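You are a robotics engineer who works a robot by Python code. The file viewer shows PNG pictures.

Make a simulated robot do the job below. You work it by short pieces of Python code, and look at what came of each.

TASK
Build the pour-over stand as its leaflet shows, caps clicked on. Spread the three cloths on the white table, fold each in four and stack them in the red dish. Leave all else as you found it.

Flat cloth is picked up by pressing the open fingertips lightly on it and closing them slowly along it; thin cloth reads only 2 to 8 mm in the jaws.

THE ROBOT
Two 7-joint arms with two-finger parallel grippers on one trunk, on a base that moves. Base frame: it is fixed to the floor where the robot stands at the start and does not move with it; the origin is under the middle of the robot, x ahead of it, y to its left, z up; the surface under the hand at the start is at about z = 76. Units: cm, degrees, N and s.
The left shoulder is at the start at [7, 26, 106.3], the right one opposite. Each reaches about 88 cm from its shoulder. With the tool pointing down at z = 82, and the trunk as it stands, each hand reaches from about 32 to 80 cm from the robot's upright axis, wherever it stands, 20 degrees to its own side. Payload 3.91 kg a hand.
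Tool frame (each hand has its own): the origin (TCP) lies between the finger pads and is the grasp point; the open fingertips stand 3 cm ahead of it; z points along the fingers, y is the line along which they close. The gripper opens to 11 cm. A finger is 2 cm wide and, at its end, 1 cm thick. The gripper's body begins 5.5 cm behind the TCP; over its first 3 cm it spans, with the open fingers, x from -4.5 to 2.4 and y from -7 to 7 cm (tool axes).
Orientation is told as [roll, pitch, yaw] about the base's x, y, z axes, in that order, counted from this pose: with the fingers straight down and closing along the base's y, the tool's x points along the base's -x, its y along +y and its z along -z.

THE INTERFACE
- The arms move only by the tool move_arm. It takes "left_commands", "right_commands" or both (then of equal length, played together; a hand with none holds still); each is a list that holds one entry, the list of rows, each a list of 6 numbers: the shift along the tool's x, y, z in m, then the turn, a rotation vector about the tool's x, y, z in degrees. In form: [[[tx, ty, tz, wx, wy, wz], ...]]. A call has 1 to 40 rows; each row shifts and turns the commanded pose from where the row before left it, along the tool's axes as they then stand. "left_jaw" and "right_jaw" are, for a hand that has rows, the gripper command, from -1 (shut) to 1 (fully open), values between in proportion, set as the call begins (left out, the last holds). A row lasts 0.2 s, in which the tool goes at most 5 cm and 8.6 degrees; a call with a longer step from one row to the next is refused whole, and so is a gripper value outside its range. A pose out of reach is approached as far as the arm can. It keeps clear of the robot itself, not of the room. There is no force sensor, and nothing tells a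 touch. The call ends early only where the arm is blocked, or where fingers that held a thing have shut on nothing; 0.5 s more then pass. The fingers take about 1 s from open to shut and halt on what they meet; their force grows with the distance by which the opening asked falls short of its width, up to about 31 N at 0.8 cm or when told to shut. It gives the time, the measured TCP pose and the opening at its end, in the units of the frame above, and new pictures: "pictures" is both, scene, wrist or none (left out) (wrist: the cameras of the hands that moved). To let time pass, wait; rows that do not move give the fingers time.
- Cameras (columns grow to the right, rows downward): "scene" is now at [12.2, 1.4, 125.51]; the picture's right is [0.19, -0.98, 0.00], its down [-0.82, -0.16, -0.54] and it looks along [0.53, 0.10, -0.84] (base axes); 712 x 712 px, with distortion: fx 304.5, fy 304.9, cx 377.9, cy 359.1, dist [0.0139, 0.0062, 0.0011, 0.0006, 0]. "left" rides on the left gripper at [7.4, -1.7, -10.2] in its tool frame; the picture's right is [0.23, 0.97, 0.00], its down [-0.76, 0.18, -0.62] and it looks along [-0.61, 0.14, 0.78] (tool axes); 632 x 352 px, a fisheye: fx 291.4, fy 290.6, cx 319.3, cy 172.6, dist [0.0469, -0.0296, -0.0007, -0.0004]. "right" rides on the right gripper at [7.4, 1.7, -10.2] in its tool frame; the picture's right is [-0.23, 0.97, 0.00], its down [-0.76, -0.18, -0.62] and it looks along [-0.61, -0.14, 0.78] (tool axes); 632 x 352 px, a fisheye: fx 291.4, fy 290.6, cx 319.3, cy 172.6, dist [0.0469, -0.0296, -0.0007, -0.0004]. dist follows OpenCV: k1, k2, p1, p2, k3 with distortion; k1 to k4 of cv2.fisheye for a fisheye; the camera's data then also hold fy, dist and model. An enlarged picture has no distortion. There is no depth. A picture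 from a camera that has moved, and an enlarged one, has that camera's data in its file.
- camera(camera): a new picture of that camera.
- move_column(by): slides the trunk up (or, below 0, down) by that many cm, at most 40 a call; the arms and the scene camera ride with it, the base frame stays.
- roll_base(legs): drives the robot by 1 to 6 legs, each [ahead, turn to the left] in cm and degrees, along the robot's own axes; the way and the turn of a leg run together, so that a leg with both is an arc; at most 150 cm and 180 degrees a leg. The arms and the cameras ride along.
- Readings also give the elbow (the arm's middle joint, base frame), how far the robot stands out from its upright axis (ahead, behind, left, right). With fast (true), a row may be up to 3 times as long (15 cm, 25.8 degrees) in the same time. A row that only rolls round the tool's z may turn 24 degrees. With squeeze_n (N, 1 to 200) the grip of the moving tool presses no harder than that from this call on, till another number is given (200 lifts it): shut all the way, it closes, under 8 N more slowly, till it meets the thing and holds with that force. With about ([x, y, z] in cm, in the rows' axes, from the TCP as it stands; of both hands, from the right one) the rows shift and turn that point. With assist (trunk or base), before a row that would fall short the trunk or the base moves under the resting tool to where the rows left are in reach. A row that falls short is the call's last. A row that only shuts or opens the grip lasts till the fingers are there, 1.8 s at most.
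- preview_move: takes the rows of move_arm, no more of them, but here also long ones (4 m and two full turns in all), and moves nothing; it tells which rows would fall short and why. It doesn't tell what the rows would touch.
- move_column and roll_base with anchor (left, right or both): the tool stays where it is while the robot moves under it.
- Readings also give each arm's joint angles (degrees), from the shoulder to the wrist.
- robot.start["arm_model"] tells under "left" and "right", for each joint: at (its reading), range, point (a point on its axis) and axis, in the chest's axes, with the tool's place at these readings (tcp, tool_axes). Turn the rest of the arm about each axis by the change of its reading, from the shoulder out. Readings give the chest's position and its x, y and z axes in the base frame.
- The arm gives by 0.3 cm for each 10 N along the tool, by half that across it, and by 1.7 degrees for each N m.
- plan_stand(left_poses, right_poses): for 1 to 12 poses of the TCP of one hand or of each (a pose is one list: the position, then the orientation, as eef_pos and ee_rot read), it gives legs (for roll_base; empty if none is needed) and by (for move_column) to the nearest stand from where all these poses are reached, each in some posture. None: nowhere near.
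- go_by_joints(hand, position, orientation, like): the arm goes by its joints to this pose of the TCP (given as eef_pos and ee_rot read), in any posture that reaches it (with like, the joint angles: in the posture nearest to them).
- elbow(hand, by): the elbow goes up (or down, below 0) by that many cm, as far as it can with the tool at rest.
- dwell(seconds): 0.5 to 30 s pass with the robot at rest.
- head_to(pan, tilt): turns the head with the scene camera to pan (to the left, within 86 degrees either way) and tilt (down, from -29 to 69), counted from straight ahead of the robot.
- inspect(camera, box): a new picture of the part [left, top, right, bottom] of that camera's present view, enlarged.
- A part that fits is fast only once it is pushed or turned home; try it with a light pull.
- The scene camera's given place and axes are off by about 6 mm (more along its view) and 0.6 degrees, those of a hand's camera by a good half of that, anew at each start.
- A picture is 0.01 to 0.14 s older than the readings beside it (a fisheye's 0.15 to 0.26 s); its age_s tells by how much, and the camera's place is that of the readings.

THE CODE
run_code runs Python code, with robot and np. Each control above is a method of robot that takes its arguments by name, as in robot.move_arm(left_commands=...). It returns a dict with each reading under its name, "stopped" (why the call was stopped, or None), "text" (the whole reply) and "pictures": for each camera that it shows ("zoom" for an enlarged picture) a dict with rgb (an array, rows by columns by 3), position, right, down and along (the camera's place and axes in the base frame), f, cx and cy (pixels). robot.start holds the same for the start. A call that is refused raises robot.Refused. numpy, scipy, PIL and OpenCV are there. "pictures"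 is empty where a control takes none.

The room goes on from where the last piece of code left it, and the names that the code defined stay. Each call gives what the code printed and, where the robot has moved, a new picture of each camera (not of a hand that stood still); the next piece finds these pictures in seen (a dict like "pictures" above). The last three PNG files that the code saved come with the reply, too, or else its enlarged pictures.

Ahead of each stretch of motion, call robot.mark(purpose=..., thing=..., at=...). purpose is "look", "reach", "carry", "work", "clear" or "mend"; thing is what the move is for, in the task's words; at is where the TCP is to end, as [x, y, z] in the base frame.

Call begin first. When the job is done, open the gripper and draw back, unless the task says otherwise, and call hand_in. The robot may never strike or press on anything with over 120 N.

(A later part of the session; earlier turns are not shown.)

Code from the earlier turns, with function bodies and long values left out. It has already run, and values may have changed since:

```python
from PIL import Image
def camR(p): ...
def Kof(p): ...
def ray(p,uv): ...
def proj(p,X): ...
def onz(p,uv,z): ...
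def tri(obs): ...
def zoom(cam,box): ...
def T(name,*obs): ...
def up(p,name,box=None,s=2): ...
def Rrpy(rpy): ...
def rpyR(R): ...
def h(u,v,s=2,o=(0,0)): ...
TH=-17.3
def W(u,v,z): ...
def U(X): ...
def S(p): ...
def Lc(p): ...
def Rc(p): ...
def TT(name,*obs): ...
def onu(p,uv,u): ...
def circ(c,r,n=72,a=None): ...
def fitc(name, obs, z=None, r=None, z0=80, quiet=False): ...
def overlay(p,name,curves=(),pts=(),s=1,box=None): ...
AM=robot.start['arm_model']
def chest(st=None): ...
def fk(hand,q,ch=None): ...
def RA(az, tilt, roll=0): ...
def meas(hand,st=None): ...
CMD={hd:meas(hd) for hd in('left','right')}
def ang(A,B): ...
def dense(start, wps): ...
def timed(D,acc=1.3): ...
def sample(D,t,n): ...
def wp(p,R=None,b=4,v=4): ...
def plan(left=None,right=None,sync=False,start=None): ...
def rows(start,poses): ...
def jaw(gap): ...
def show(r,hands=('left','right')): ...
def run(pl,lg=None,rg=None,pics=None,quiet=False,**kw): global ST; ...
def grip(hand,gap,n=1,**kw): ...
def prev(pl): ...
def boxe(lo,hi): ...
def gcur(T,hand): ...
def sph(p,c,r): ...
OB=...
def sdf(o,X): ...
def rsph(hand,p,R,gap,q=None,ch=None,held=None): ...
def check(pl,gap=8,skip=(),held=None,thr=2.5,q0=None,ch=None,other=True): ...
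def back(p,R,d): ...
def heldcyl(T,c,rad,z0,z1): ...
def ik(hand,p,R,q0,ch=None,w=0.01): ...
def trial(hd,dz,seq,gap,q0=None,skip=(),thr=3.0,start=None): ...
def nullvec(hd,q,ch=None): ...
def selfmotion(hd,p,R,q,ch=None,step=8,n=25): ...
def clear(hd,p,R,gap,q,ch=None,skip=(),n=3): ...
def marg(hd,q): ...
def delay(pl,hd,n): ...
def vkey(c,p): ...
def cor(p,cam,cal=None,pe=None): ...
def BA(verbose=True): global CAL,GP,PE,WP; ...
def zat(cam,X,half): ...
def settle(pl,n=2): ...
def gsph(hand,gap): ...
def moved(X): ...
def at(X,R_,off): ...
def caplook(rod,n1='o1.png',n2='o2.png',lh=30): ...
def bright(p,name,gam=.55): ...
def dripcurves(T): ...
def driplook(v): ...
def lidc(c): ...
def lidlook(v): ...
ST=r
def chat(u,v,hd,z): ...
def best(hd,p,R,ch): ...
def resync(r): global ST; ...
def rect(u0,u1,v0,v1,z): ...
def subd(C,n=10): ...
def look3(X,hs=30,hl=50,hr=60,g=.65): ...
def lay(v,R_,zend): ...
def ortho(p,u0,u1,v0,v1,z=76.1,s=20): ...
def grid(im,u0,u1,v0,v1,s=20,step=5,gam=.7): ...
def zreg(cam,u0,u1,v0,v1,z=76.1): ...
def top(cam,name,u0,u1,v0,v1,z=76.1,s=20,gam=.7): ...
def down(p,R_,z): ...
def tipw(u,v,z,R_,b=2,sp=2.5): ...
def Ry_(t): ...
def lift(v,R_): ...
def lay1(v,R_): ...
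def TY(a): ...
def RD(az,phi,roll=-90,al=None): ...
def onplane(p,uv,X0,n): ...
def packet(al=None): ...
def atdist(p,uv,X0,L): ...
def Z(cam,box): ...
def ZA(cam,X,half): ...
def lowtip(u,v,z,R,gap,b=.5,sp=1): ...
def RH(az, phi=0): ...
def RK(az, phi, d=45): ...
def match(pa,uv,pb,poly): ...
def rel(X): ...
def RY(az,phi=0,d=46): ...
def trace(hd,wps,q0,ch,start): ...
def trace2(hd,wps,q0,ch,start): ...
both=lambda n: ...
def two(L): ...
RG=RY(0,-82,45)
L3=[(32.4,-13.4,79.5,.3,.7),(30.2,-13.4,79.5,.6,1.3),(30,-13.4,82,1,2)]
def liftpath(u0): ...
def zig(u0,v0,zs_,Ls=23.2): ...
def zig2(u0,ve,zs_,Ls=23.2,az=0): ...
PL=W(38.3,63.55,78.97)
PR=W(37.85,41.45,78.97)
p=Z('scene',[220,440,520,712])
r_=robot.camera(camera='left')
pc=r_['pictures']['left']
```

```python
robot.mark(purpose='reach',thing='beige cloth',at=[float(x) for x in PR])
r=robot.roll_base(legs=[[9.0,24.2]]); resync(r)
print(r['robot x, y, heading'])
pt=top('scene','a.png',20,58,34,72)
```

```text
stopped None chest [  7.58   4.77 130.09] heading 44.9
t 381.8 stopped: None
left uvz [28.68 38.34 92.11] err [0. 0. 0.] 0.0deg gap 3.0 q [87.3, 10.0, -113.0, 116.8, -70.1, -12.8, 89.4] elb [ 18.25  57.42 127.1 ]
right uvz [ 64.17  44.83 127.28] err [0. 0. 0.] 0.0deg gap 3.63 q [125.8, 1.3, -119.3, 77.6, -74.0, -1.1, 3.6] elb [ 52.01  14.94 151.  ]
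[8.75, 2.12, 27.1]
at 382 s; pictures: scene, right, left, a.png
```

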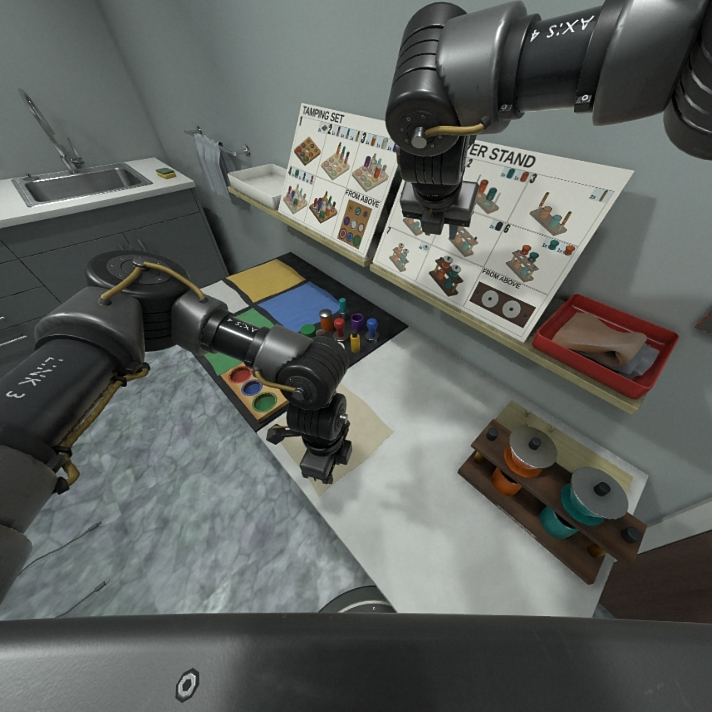

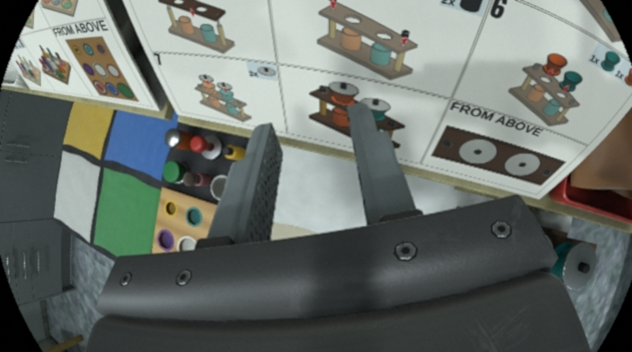

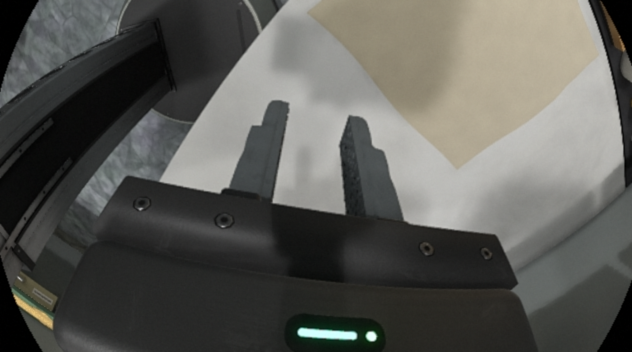

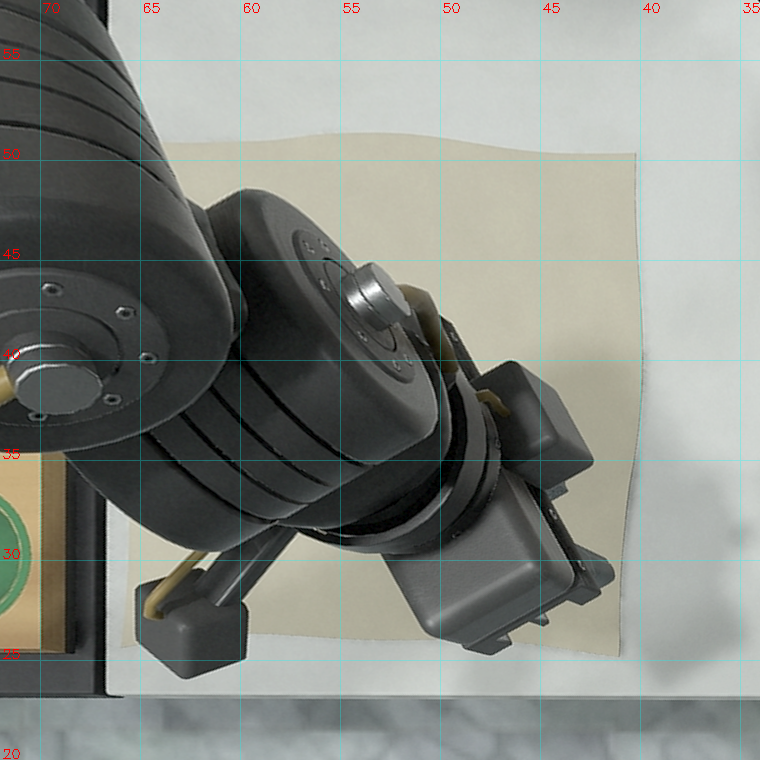

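```python
RLp=RA(-90,0); RRp=RA(90,0)
Lw=[wp(W(36,59.5,91),RLp,5,3.2),wp(W(38.3,63.55,83),RLp,2,2.2),wp(W(38.3,63.55,80),RLp,.3,1.2),wp(PL,RLp,.3,.5)]
Rw=[wp(W(53,40,119),RY(5,0,22),7,4),wp(W(41,39.5,98),RA(115,0),7,4),wp(W(37.85,41.45,85),RRp,2,3),wp(W(37.85,41.45,80),RRp,.3,1.5),wp(PR,RRp,.3,.5)]
pl=plan(left=Lw,right=Rw,sync=False)
print({k:len(v) for k,v in pl.items()})
check(pl,gap=3.5); print(prev(pl))
```

```text
{'left': 25, 'right': 25}
left 25 rows; q end [  75.    3. -132.   36.  -49.   22.    3.] ikerr 0.01 elb [ 20.09  53.11 118.02] j5 [ 38.15  60.67 105.18]
right 25 rows; q end [  70.  -13. -115.   59.  -63.   -7.  119.] ikerr 0.01 elb [ 46.95  22.86 116.5 ] j5 [ 38.64  41.88 105.68]
  arms apart (8.2, 20, 'forearm', 'j5')
  close: l finger-table 0.0@16, r finger-table 0.0@24, l cam-other 0.2@16, l flange-other 1.7@16, l body-other 2.1@13
every row is in reach
at 382 s; pictures: scene
```

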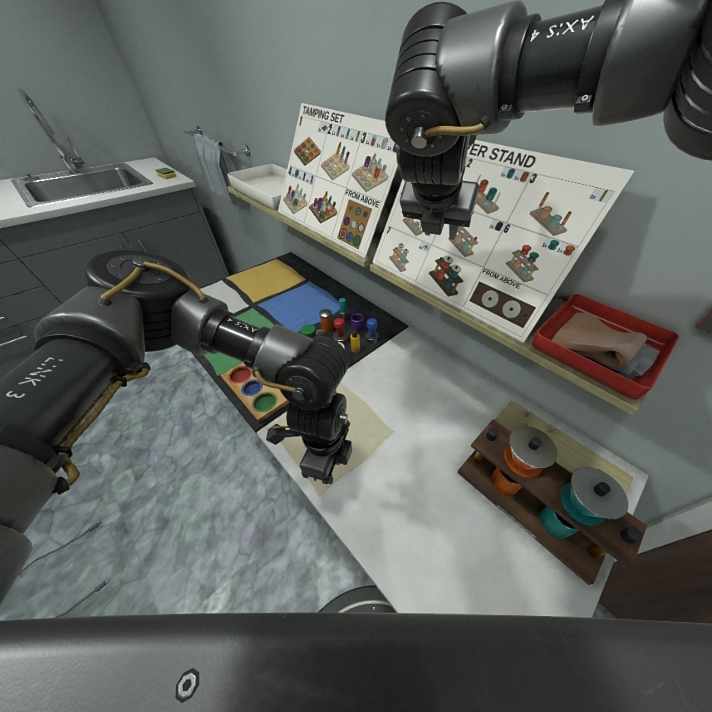

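```python
robot.mark(purpose='reach',thing='beige cloth',at=[float(x) for x in PR])
run(settle(pl,1),lg=3.5,rg=3.5)
pL=Z('left',[160,0,480,320]); bright(pL,'a.png',.8)
pR=Z('right',[160,0,480,320]); bright(pR,'b.png',.8)
```

```text
t 387.4 stopped: None
left uvz [38.33 63.61 79.14] err [0.03 0.06 0.17] 0.3deg gap 3.51 q [74.2, 2.6, -130.5, 35.6, -50.8, 20.8, 1.4] elb [ 20.12  53.09 117.9 ]
right uvz [37.79 41.42 79.14] err [-0.06 -0.03  0.17] 0.1deg gap 3.33 q [72.3, -13.5, -119.7, 60.3, -59.7, -3.0, 122.3] elb [ 46.86  23.39 117.7 ]
at 387 s; pictures: scene, right, left, a.png, b.png
```

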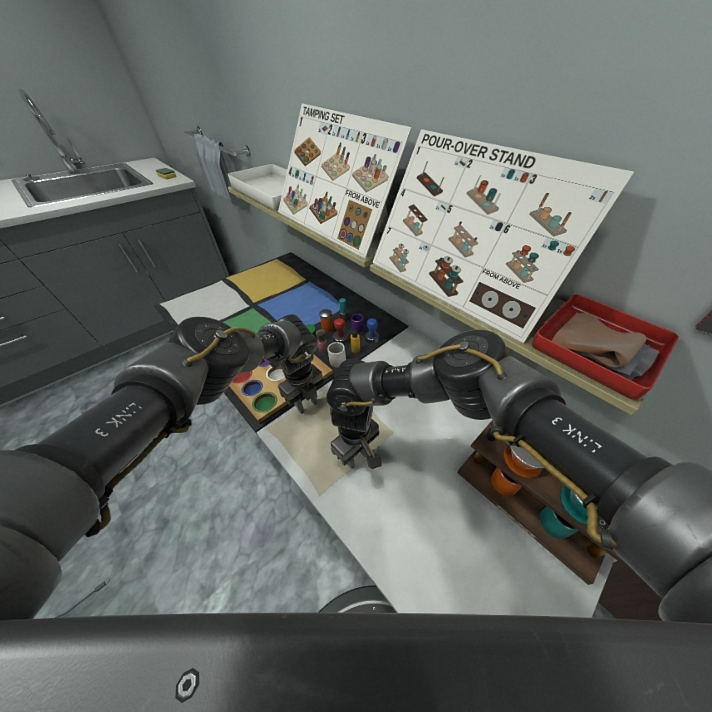

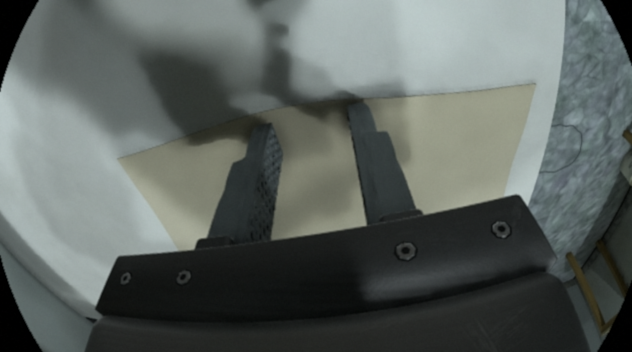

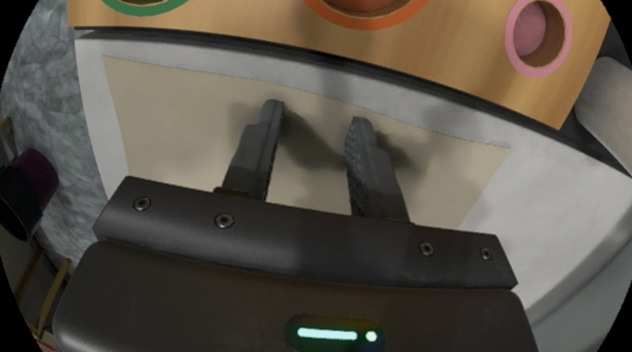

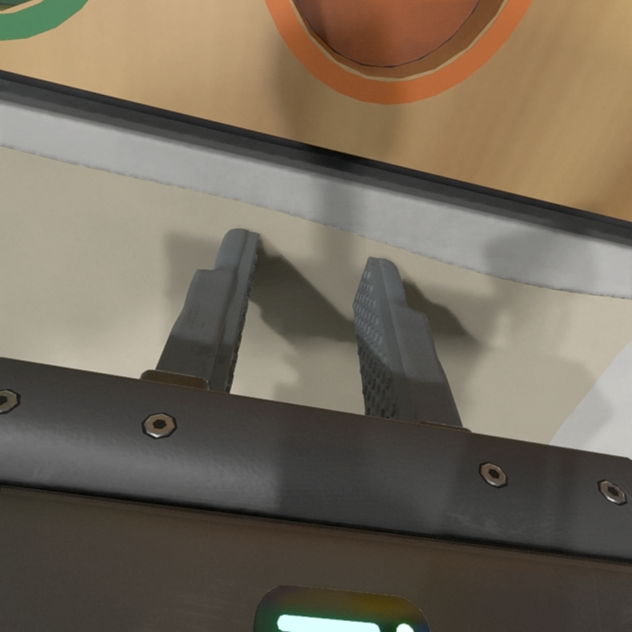

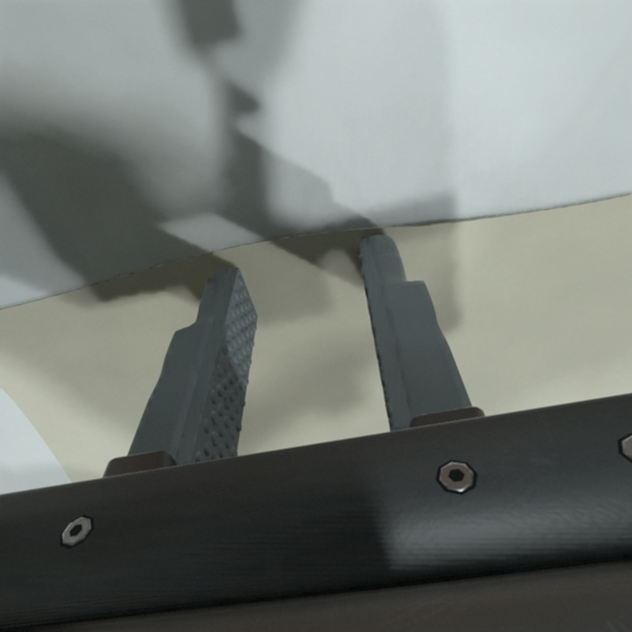

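```python
robot.mark(purpose='work',thing='beige cloth',at=[float(x) for x in PR])
run(both(1),lg=0,rg=0,squeeze_n=7)
pL=Z('left',[160,0,480,320]); bright(pL,'a.png',.8)
pR=Z('right',[160,0,480,320]); bright(pR,'b.png',.8)
```

```text
t 390.6 stopped: None
left uvz [38.34 63.59 79.14] err [0.04 0.04 0.17] 0.1deg gap 0.21 q [74.1, 2.4, -130.6, 34.9, -50.9, 21.3, 1.1] elb [ 20.15  52.99 117.8 ]
right uvz [37.72 41.46 79.13] err [-0.13  0.01  0.16] 0.2deg gap 0.24 q [72.2, -13.7, -119.6, 60.1, -59.9, -3.1, 122.5] elb [ 46.74  23.46 117.7 ]
at 391 s; pictures: scene, right, left, a.png, b.png
```

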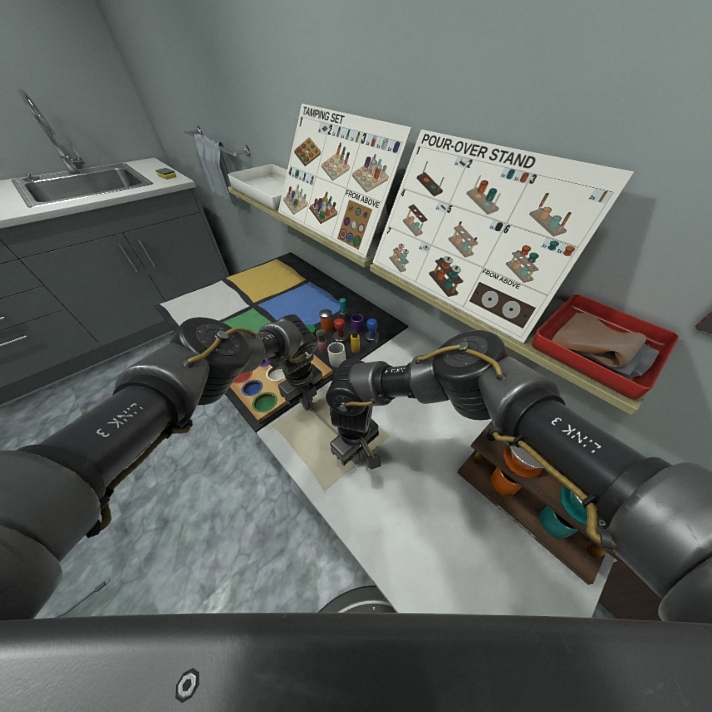

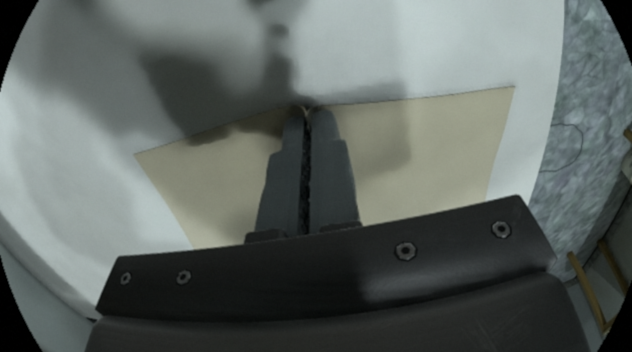

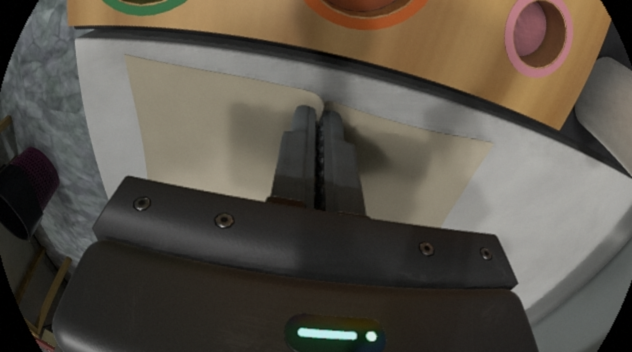

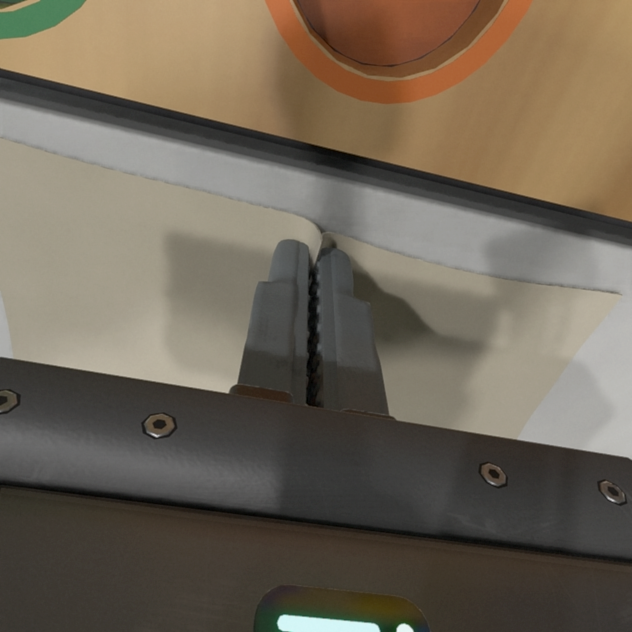

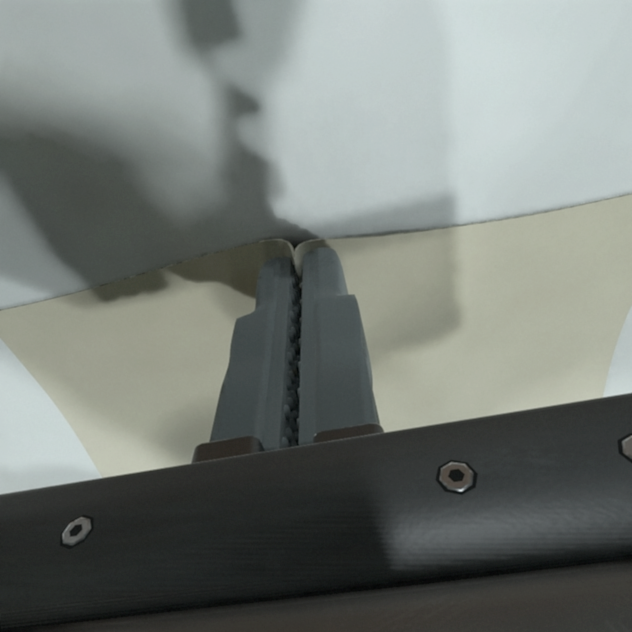

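```python
SEP=22.25
def pair(u,v,z,a,b_,s_):
    c,s=np.cos(np.radians(a)),np.sin(np.radians(a))
    return wp(W(u-SEP*s,v+SEP*c,z),RA(-90+a,0),b_,s_),wp(W(u,v,z),RA(90+a,0),b_,s_)
Q_=[pair(37.85,41.4,82,-1,1,1.2),pair(37.9,41.2,91,0,3,2.2),pair(40,33,94,7,5,2.8),pair(44.8,17,94,24.1,1,2.8)]
pl=plan(left=[q[0] for q in Q_],right=[q[1] for q in Q_],sync=True)
d=[np.linalg.norm(a[0]-b[0]) for a,b in zip(pl['left'],pl['right'])]
print(np.round(d,2))
check(pl,gap=.3); t=prev(pl); print(t)
```

```text
[22.15 22.21 22.25 22.25 22.25 22.18 21.92 21.72 21.63 21.58 21.57 21.61 21.71 21.85 22.04 22.18 22.25]
left 17 rows; q end [  87.    4. -107.  103.  -74.   -6.   78.] ikerr 0.01 elb [ 21.36  54.43 127.51] j5 [ 36.4   37.82 120.71]
right 17 rows; q end [  89.   23. -114.  133.  -72.  -17.  128.] ikerr 0.01 elb [ 64.92   7.82 128.17] j5 [ 45.9   19.03 120.41]
  arms apart (8.7, 0, 'j5', 'j5')
  close: r finger-table 1.0@0, l finger-table 1.0@0, l cam-other 1.2@0, l body-other 2.0@1, l flange-other 2.3@0
every row is in reach
at 391 s; pictures: scene
```

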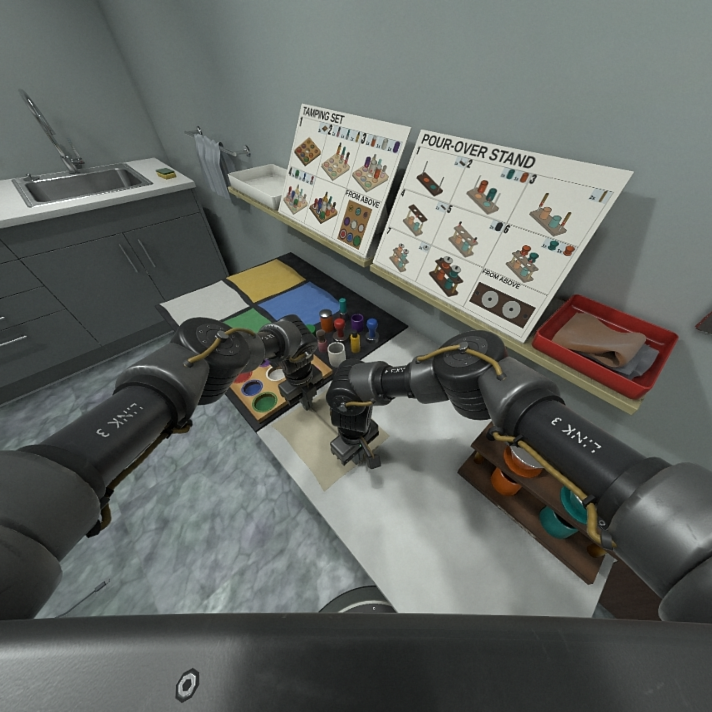

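```python
def follow(plr,sep):
    Rrel=RA(90,0).T@RA(-90,0); off=RA(90,0).T@(W(0,1,0)-W(0,0,0))
    out=[]
    for i,(p_,R_) in enumerate(plr):
        out.append((p_+R_@off*sep,R_@Rrel))
    return out
Q_=[pair(37.85,41.4,82,-1.1,1,1.2),pair(37.9,41.2,91,0,3,2.2),pair(39.5,34,94,7,5,2.6),pair(43,21,94,24.1,1,2.6)]
pr=plan(right=[q[1] for q in Q_])['right']
pl={'left':follow(pr,SEP),'right':pr}
print(U(pl['left'][0][0]),U(CMD['left'][0]))
check(pl,gap=.3,thr=6); t=prev(pl); print(t)
```

```text
[37.99 63.68 79.94] [38.3  63.55 78.97]
left 16 rows; q end [  88.   10. -108.  105.  -73.   -6.   74.] ikerr 0.00 elb [ 18.43  57.2  127.98] j5 [ 34.58  41.87 120.7 ]
right 16 rows; q end [  89.   17. -113.  127.  -72.  -14.  128.] ikerr 0.01 elb [ 62.89  11.48 128.3 ] j5 [ 43.89  22.72 120.51]
  arms apart (8.9, 0, 'j5', 'j5')
  close: l finger-table 1.0@0, r finger-table 1.0@0, l cam-other 1.1@0, l body-other 1.9@1, l flange-other 2.3@0, l finger-other 3.2@0, l wrist-other 4.4@0
every row is in reach
at 391 s; pictures: scene
```

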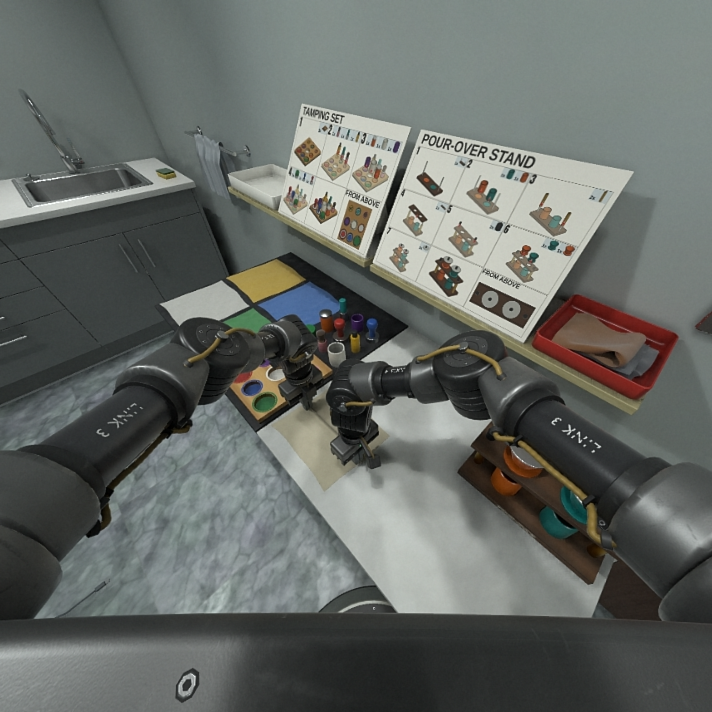

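```python
robot.mark(purpose='work',thing='beige cloth',at=[float(x) for x in pl['right'][-1][0]])
run(pl)
p=ZA('scene',W(38,31,86),17) if False else Z('scene',[270,400,470,600]); bright(p,'a.png',.8)
```

```text
t 394.3 stopped: None
left uvz [33.88 41.36 93.96] err [-0.03  0.05 -0.04] 0.1deg gap 0.21 q [89.7, 9.2, -110.4, 105.3, -70.4, -5.6, 74.6] elb [ 18.75  57.16 128.8 ]
right uvz [42.89 21.01 94.03] err [-0.11  0.01  0.03] 0.2deg gap 0.24 q [90.7, 16.0, -114.8, 127.2, -69.7, -13.9, 129.5] elb [ 62.64  12.07 129.2 ]
at 394 s; pictures: scene, right, left, a.png
```

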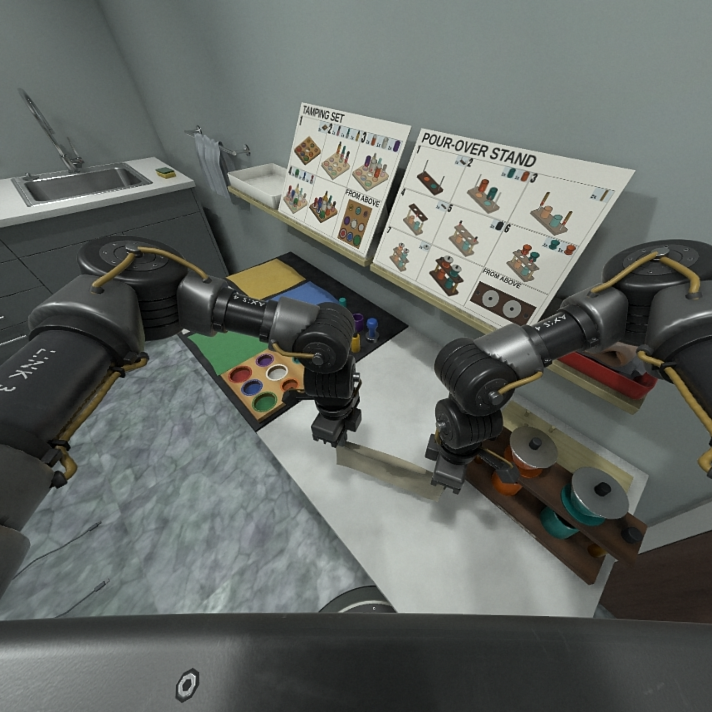

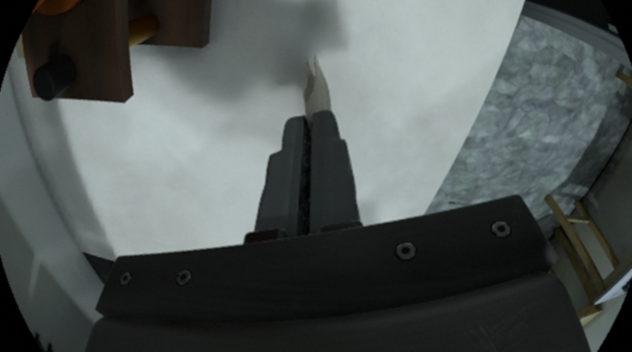

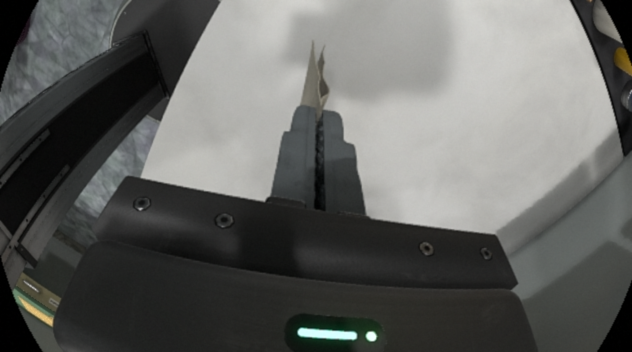

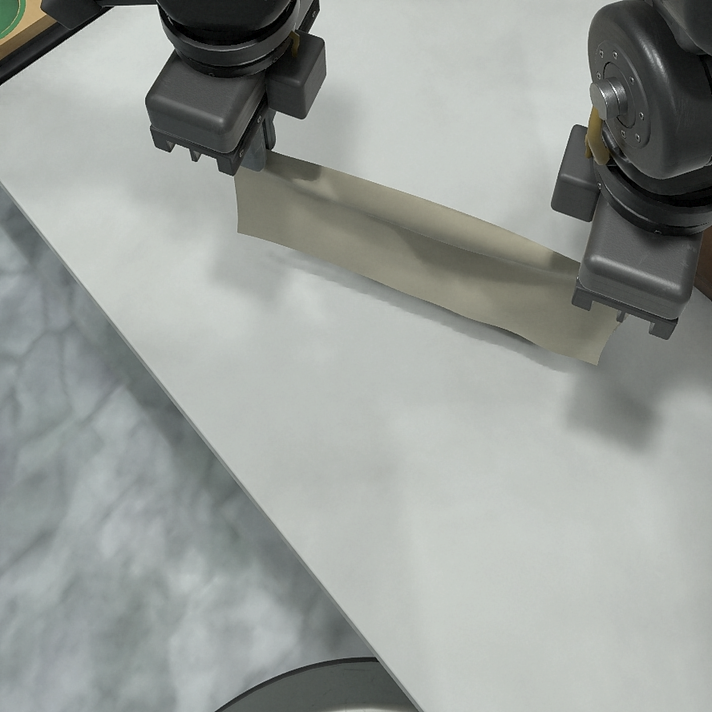

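```python
robot.mark(purpose='carry',thing='beige cloth',at=[float(x) for x in W(39,.4,94)])
r=robot.roll_base(legs=[[-9.0,-24.1]]); resync(r)
print(r['robot x, y, heading'])
L2=[(44.5,-7,93.4,3,2.2),(46.6,-10.25,92.2,.8,1.6),(46.6,-10.3,90.8,.8,1.3),(43.8,-10.3,89.2,1.2,1.8),(35.3,-10.3,81,1.2,1.9),(33.1,-10.5,79.65,.6,1.3),(32.9,-13.4,79.65,.5,1.2)]
pr=plan(right=[wp(W(u,v,z),RA(90,0),b_,s_) for u,v,z,b_,s_ in L2])['right']
pl={'left':follow(pr,SEP),'right':pr}
print(U(pl['left'][0][0]),U(CMD['left'][0]))
check(pl,gap=.3); t=prev(pl); print(t)
print(L3)
```

```text
stopped None chest [  0.19   0.07 130.02] heading 21.0
t 396.8 stopped: None
left uvz [39.02 22.78 93.92] err [0. 0. 0.] 0.0deg gap 0.21 q [89.7, 9.2, -110.3, 105.2, -70.4, -5.5, 74.4] elb [ 31.47  43.21 128.8 ]
right uvz [39.06  0.54 94.01] err [0. 0. 0.] 0.0deg gap 0.24 q [90.7, 16.2, -114.8, 127.2, -69.6, -13.9, 129.3] elb [ 53.52 -15.8  129.2 ]
[0.15, -0.41, 3.5]
[39.67 21.89 93.9 ] [39.02 22.78 93.92]
left 21 rows; q end [  70.  -11. -119.   91.  -65.  -20.   81.] ikerr 0.00 elb [ 32.64  30.06 116.3 ] j5 [ 35.47   9.25 105.95]
right 21 rows; q end [  67.   33. -127.  127.  -58.  -44.  108.] ikerr 0.00 elb [ 50.37 -28.25 115.23] j5 [ 38.06 -11.68 104.19]
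  arms apart (10.3, 17, 'j5', 'j5')
  close: l finger-table 0.7@18, r finger-table 0.7@18, l body-odr 2.5@7
every row is in reach
[(32.4, -13.4, 79.5, 0.3, 0.7), (30.2, -13.4, 79.5, 0.6, 1.3), (30, -13.4, 82, 1, 2)]
at 397 s; pictures: scene, right, left
```

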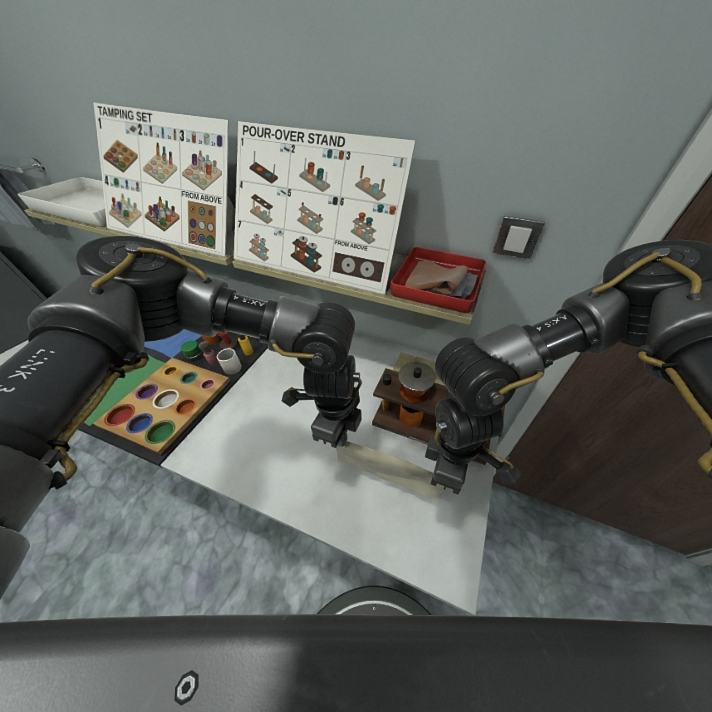

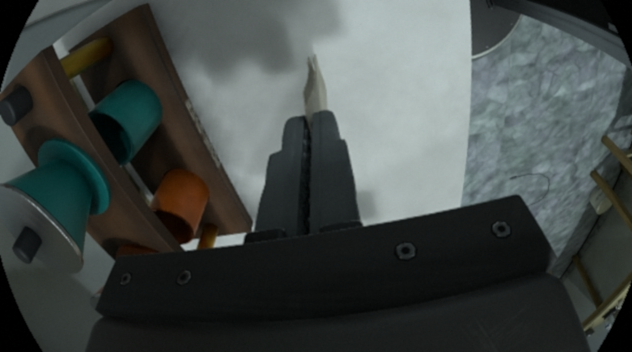

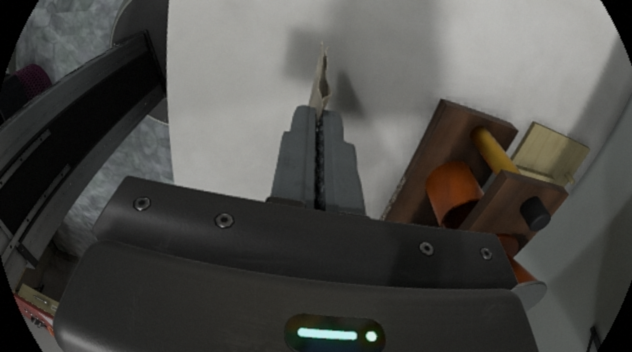

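```python
robot.mark(purpose='work',thing='beige cloth',at=[float(x) for x in pl['right'][-1][0]])
run(pl)
pt=top('scene','a.png',22,54,-20,16)
```

```text
t 401.8 stopped: None
left uvz [32.88  8.77 79.66] err [-0.02 -0.08  0.01] 0.2deg gap 0.21 q [70.5, -10.7, -119.3, 90.9, -64.8, -19.6, 81.0] elb [ 32.57  29.94 116.3 ]
right uvz [ 32.86 -13.46  79.68] err [-0.04 -0.06  0.03] 0.2deg gap 0.24 q [64.5, 34.1, -123.2, 126.7, -61.1, -44.5, 108.2] elb [ 49.74 -29.23 114.4 ]
at 402 s; pictures: scene, right, left, a.png
```

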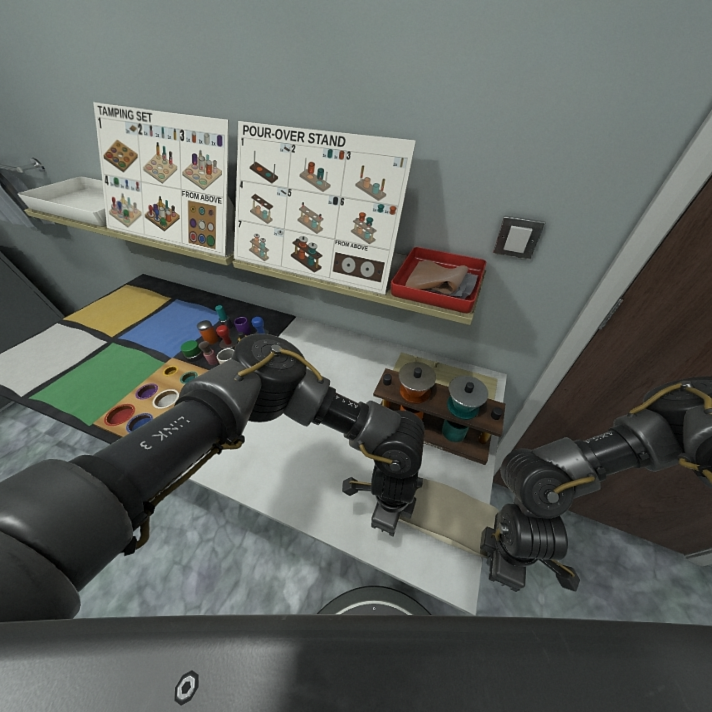

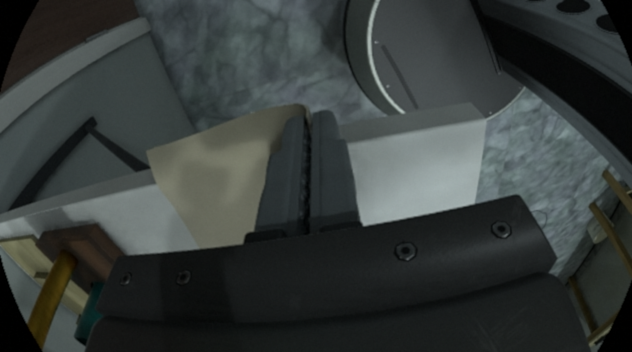

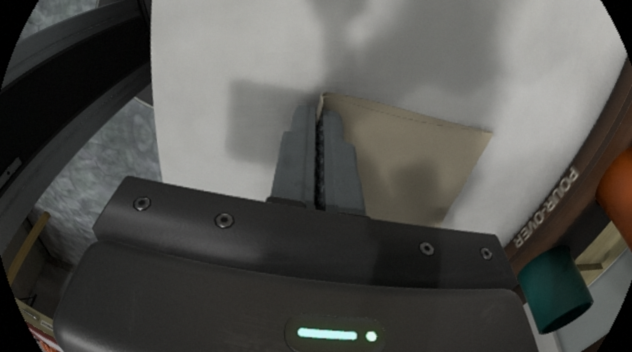

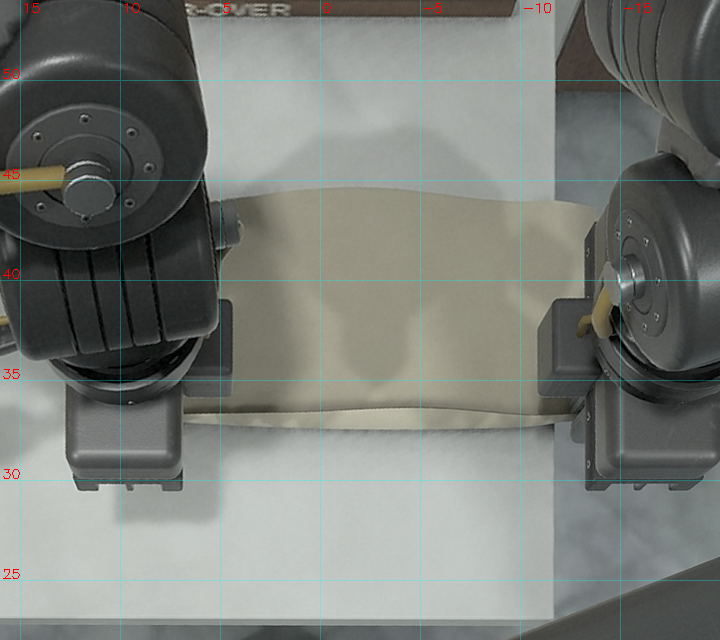

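```python
pl=two(L3); check(pl,gap=3); t=prev(pl); print(t)
assert t.startswith('every')
robot.mark(purpose='clear',thing='beige cloth',at=[float(x) for x in pl['right'][-1][0]])
run(pl,lg=3,rg=3)
pt=top('scene','a.png',22,54,-20,16)
pR=Z('right',[100,20,400,320]); bright(pR,'b.png',.7)
pL=Z('left',[260,20,560,320]); bright(pL,'c.png',.7)
```

```text
left 5 rows; q end [  72.  -10. -118.  100.  -69.  -22.   89.] ikerr 0.01 elb [ 32.9   30.48 117.25] j5 [ 32.87   8.88 108.2 ]
right 5 rows; q end [  66.   29. -126.  134.  -68.  -48.  124.] ikerr 0.01 elb [ 50.35 -25.69 114.32] j5 [ 34.78 -10.2  106.21]
  arms apart (8.7, 4, 'j5', 'j5')
  close: l finger-table 0.5@1, r finger-table 1.1@1
every row is in reach
t 403.2 stopped: None
left uvz [29.97  8.81 81.99] err [-0.03 -0.04 -0.01] 0.2deg gap 3.03 q [71.6, -9.9, -117.7, 100.1, -69.0, -22.0, 89.1] elb [ 32.8   30.54 117.1 ]
right uvz [ 29.98 -13.47  81.98] err [-0.02 -0.07 -0.02] 0.2deg gap 3.03 q [65.6, 28.9, -125.6, 134.1, -68.5, -47.7, 123.6] elb [ 50.25 -25.82 114.2 ]
at 403 s; pictures: scene, right, left, a.png, b.png, c.png
```

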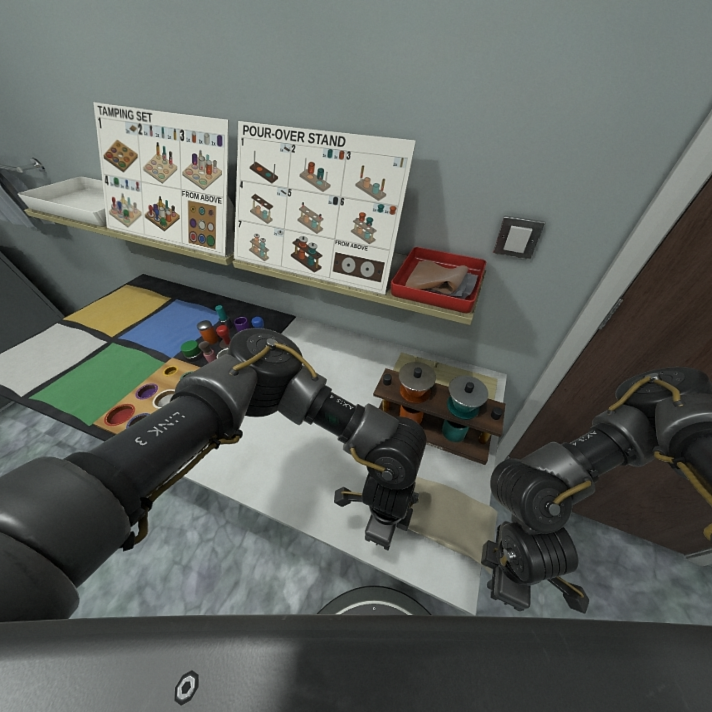

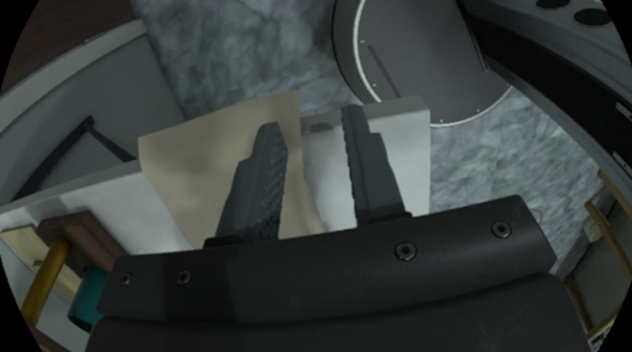

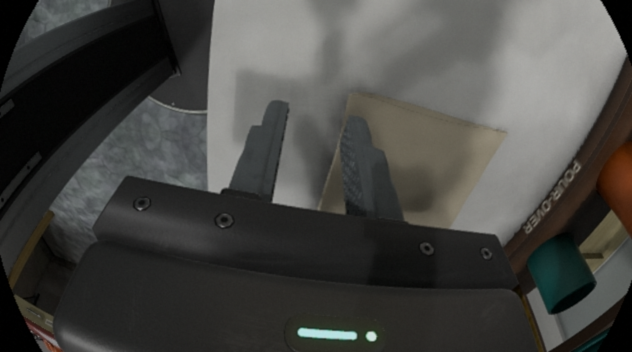

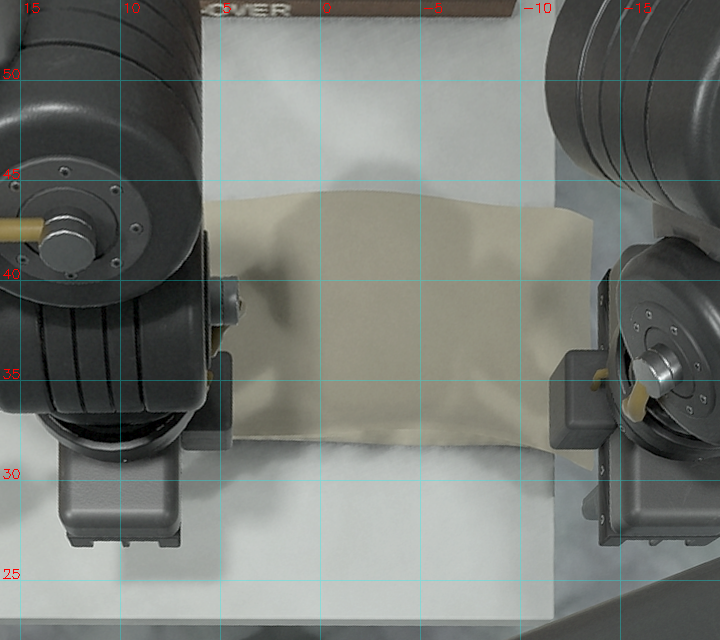

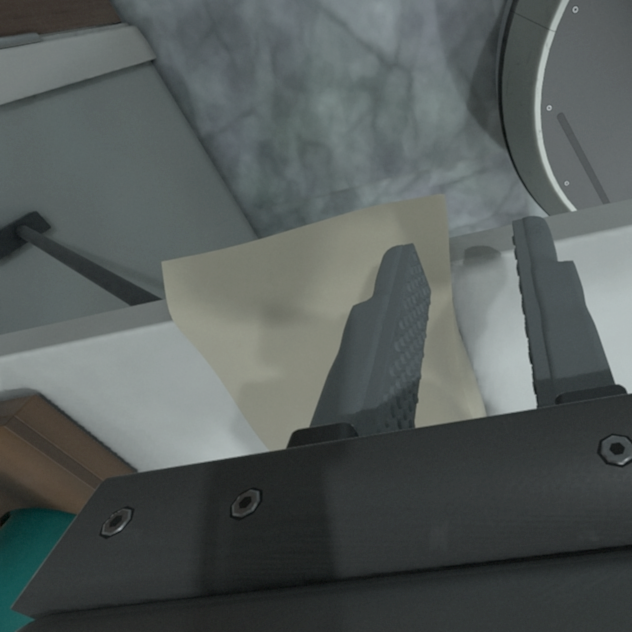

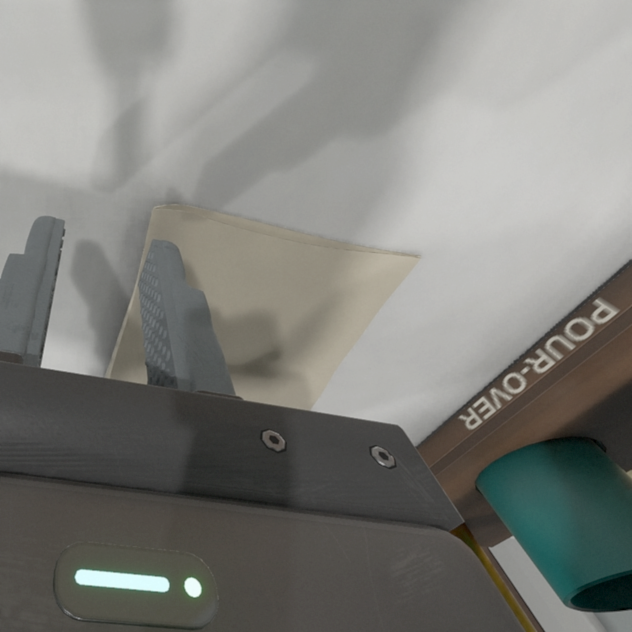

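```python
Xf=TT('far',(pt,proj(pt,W(43.2,-13.6,76.1))),(pR,(162,262)))
for z in (76.1,75.5,75,74.5): print(z,U(onz(pR,np.array((443,196.)),z)),U(onz(pR,np.array((270,238.)),z)),U(onz(pR,np.array((162,262.)),z)))
print('left end',[U(onz(pL,np.array(x,float),76.2)) for x in [(152,208),(422,257),(280,232)]])
pe=top('right','a.png',26,48,-20,-4,s=30)
print(RG is not None, np.round(RG,2))
```

```text
far [ 43.78 -13.93  74.65] [0.03 0.03]
76.1 [ 30.73 -14.5   76.1 ] [ 37.69 -14.44  76.1 ] [ 42.42 -14.48  76.1 ]
75.5 [ 30.83 -14.27  75.5 ] [ 38.06 -14.2   75.5 ] [ 42.97 -14.25  75.5 ]
75 [ 30.92 -14.08  75.  ] [ 38.37 -14.    75.  ] [ 43.43 -14.05  75.  ]
74.5 [ 31.   -13.88  74.5 ] [ 38.68 -13.81  74.5 ] [ 43.89 -13.86  74.5 ]
left end [array([31.8 ,  9.71, 76.2 ]), array([44.19, 10.15, 76.2 ]), array([37.45,  9.87, 76.2 ])]
True [[ 0.47 -0.04  0.88]
 [-0.88 -0.13  0.46]
 [ 0.1  -0.99 -0.1 ]]
at 403 s; pictures: a.png
```

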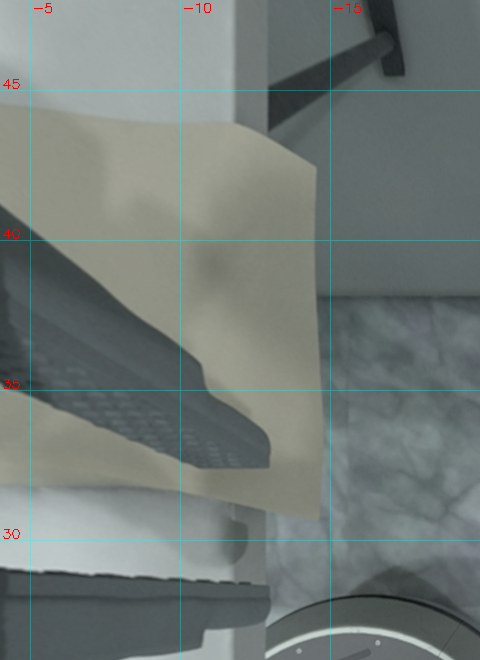

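```python
RG=RY(0,-82,45)
Rw=[tipw(32.5,-19,79.5,RA(88,35,-25),3,2.8),tipw(33.3,-19,76.5,RA(62,72,-75),2.5,2.6),tipw(36.4,-14.9,76.2,RG,1,1.6),tipw(38.5,-12.8,76.15,RG,.3,.9)]
Lw=[wp(W(31,13,87),RA(-88,0),3,3),wp(W(33,22,92),RA(-85,0),1,3)]
pl=plan(left=Lw,right=Rw); check(pl,gap={'left':3,'right':6}); t=prev(pl); print(t)
```

```text
left 33 rows; q end [  86.   10. -111.  117.  -72.  -13.   89.] ikerr 0.01 elb [ 30.98  43.97 126.28] j5 [ 34.75  22.19 118.55]
right 33 rows; q end [   1.   42. -100.   82.   78.   12.  -49.] ikerr 0.01 elb [ 24.37 -43.07  99.71] j5 [ 16.84 -32.63  80.16]
  arms apart (10.7, 0, 'j5', 'j5')
  close: r finger-table 1.2@32
every row is in reach
at 403 s; pictures: scene
```

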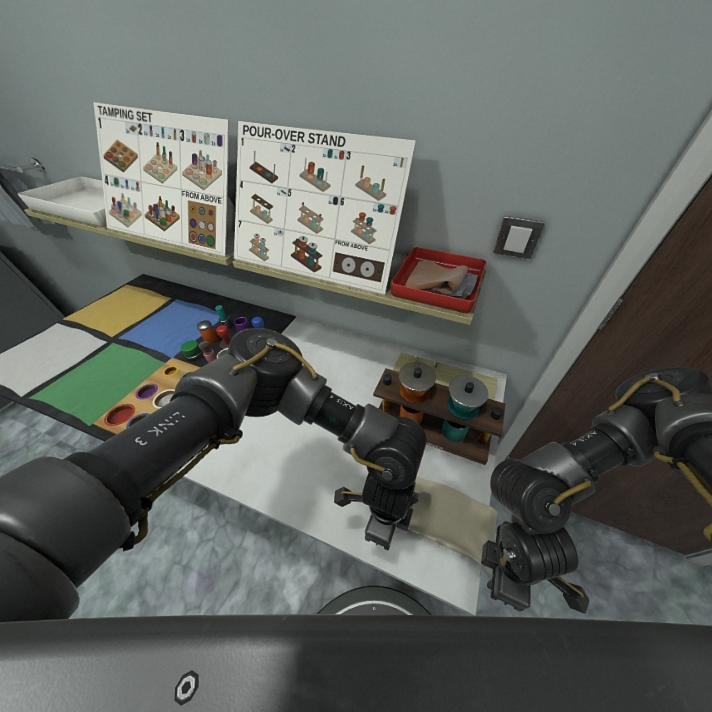

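```python
robot.mark(purpose='reach',thing='beige cloth',at=[float(x) for x in pl['right'][-1][0]])
run(pl,rg=6)
pR=Z('right',[160,0,480,320]); bright(pR,'b.png',.7)
p=Z('scene',[420,460,580,620]); bright(p,'a.png',.7)
```

```text
t 410.2 stopped: None
left uvz [33.03 21.94 92.03] err [ 0.03 -0.06  0.03] 0.4deg gap 3.03 q [88.8, 9.1, -115.0, 116.7, -67.9, -11.9, 89.3] elb [ 31.44  43.31 127.9 ]
right uvz [ 36.4  -14.98  76.48] err [ 0.02 -0.08  0.03] 0.1deg gap 6.03 q [-6.9, 42.4, -83.7, 85.0, 67.6, 18.1, -53.5] elb [ 21.35 -44.67 100.2 ]
at 410 s; pictures: scene, right, left, b.png, a.png
```

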